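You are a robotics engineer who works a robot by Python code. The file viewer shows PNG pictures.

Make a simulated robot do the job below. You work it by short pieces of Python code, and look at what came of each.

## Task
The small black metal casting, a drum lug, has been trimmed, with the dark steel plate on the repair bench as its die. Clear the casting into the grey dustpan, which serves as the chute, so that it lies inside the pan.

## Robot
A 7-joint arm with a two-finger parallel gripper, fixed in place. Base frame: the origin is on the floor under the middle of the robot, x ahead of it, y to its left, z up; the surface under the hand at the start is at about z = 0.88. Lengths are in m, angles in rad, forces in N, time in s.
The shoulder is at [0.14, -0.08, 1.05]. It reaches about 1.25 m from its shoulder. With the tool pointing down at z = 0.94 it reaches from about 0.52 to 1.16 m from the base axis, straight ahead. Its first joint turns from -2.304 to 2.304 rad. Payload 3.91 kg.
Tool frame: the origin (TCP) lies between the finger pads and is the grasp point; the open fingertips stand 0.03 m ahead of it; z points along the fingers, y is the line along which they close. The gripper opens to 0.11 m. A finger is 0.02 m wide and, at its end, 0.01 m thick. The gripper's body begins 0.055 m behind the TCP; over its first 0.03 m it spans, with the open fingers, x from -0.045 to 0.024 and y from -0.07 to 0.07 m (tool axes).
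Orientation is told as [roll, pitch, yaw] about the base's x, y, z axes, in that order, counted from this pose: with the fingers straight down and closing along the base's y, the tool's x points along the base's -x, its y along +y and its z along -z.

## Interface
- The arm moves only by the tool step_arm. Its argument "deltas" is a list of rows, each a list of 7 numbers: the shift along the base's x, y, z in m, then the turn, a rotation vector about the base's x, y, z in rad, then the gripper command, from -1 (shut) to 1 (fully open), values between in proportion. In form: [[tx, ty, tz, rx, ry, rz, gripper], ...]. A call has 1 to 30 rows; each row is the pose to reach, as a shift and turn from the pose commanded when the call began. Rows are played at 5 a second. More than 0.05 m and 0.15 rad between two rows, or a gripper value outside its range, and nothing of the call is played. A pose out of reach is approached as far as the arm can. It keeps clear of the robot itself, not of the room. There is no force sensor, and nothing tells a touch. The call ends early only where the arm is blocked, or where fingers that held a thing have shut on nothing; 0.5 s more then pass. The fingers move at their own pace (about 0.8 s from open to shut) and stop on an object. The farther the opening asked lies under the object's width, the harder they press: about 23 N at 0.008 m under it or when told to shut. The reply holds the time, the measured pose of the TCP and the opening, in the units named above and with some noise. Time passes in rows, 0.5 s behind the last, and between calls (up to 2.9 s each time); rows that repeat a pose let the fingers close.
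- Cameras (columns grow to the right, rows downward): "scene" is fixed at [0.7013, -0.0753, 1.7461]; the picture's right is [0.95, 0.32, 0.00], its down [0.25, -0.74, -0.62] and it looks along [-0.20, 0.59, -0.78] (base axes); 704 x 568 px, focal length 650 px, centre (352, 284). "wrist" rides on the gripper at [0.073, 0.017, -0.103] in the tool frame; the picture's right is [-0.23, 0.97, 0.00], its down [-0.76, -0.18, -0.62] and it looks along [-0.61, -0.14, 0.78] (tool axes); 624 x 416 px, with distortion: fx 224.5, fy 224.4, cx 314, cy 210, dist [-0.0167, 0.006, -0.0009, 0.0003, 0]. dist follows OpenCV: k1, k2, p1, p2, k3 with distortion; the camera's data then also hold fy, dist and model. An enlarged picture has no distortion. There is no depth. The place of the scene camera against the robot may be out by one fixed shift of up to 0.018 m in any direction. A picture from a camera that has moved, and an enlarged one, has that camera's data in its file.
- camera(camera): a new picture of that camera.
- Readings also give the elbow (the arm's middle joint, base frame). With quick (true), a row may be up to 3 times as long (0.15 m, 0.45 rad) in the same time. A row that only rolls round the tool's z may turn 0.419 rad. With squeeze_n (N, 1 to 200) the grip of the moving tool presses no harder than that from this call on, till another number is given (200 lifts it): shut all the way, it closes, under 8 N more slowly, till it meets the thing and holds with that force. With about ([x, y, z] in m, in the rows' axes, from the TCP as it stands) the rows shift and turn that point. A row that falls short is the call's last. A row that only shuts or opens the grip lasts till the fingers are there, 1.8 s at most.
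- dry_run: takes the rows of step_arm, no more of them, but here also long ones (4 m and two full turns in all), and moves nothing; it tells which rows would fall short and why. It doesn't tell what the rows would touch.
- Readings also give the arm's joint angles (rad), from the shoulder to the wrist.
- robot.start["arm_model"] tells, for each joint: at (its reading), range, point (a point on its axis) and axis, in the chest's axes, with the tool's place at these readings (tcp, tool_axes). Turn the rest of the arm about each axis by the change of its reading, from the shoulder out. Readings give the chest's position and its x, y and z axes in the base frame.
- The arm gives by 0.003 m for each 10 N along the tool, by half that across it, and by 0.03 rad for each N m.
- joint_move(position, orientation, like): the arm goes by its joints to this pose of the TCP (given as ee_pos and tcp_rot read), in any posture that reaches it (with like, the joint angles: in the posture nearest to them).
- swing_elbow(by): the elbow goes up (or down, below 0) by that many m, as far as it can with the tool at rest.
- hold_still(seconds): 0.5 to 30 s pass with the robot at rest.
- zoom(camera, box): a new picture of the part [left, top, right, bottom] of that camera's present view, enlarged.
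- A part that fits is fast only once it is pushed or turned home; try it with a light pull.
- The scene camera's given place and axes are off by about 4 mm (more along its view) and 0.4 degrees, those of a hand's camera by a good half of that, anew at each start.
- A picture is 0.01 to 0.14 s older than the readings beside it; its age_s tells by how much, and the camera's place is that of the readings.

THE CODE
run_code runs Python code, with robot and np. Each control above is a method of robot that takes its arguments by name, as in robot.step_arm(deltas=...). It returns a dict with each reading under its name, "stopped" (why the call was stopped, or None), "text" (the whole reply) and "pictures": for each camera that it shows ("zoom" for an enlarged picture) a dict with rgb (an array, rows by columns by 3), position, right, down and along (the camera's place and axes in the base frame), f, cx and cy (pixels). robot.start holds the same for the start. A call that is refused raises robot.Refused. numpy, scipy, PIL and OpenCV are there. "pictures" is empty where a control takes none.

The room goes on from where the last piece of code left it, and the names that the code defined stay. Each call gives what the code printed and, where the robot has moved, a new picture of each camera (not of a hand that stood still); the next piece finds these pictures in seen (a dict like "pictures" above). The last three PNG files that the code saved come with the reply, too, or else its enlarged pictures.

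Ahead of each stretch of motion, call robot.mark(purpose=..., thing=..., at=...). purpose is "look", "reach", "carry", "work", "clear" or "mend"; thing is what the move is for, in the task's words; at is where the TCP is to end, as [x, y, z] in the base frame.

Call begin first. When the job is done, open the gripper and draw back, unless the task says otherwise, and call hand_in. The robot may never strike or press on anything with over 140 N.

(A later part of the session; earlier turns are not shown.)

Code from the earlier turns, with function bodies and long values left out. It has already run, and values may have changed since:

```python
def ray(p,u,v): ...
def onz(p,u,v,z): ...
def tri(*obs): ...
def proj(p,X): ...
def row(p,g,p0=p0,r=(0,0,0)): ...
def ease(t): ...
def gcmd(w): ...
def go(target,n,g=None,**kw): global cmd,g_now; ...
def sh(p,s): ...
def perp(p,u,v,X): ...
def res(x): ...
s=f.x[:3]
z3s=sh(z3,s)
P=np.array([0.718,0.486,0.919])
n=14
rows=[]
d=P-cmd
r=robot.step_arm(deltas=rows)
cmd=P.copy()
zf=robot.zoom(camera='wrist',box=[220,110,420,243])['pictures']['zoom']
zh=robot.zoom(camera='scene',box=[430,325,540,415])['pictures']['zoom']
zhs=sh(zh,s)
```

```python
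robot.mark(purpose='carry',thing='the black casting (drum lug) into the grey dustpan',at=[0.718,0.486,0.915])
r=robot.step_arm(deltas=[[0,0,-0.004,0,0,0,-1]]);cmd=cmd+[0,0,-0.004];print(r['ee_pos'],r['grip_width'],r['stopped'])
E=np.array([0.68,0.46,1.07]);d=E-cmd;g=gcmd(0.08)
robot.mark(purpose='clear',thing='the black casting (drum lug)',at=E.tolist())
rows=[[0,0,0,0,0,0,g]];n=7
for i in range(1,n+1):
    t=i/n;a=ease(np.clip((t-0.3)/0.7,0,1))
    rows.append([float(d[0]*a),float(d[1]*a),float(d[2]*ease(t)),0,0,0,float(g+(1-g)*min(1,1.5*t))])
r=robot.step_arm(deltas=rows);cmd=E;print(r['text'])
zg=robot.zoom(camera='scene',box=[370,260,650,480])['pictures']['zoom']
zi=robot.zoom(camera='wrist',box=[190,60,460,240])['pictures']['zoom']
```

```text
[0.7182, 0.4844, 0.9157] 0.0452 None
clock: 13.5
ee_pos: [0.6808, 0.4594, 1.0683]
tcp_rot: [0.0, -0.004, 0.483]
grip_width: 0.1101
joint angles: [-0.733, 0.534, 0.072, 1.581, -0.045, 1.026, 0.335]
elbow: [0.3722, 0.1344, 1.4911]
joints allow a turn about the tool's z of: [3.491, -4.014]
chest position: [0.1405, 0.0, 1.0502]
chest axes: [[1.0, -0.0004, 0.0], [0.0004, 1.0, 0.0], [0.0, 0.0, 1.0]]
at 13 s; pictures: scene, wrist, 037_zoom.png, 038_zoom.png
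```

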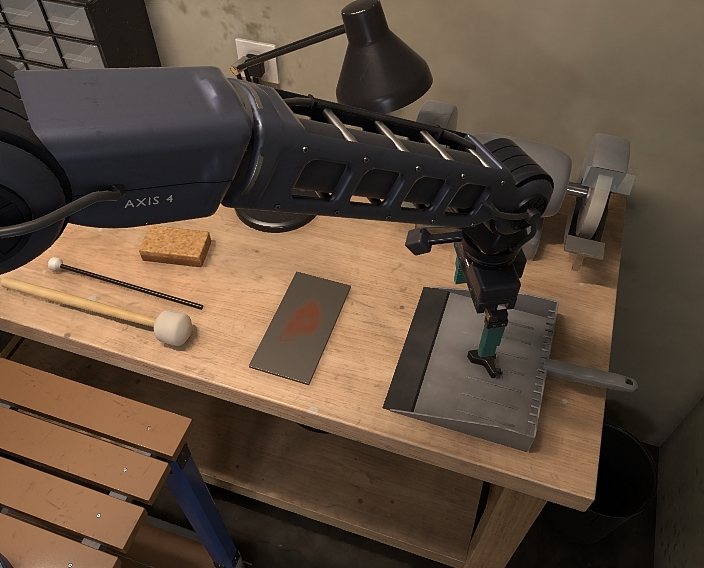

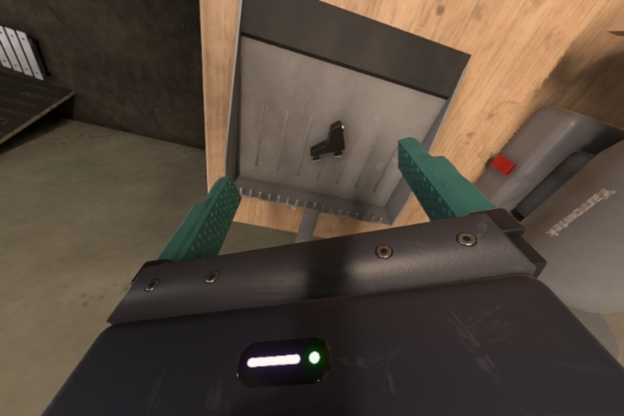

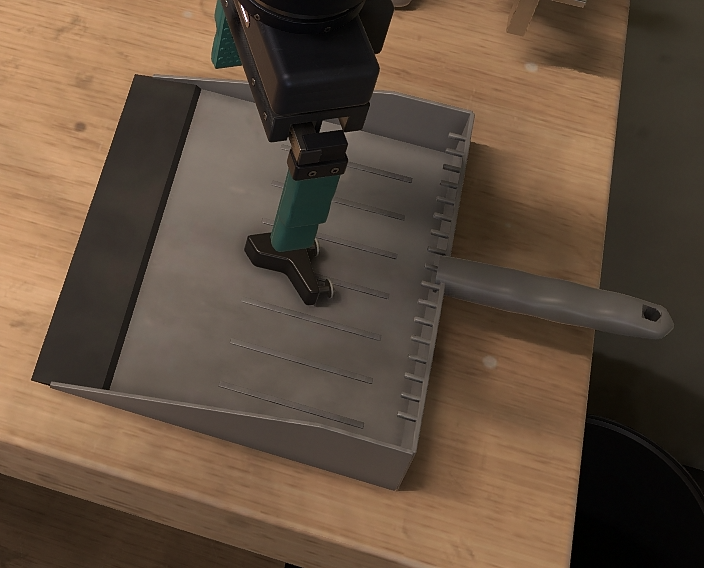

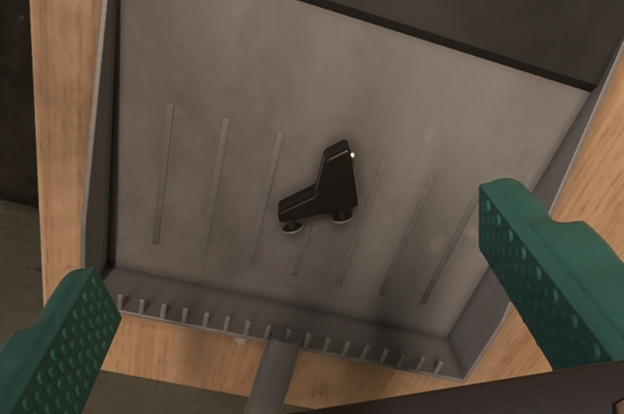

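```python
zj=robot.zoom(camera='scene',box=[370,260,650,480])['pictures']['zoom']
print(np.abs(zj['rgb'].astype(float)-zg['rgb'])[255:315,240:345].mean())
```

```text
0.8020105820105821
at 13 s; pictures: 040_zoom.png
```

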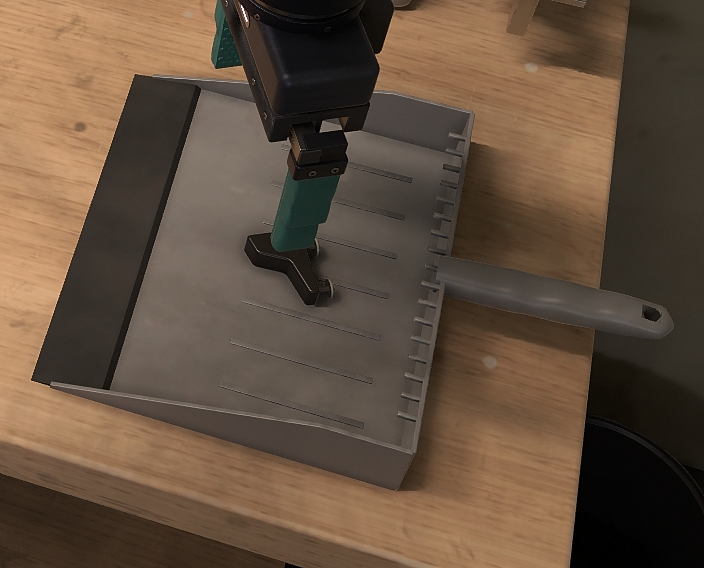

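Request:
hand_in()

```text
Handed in.
```

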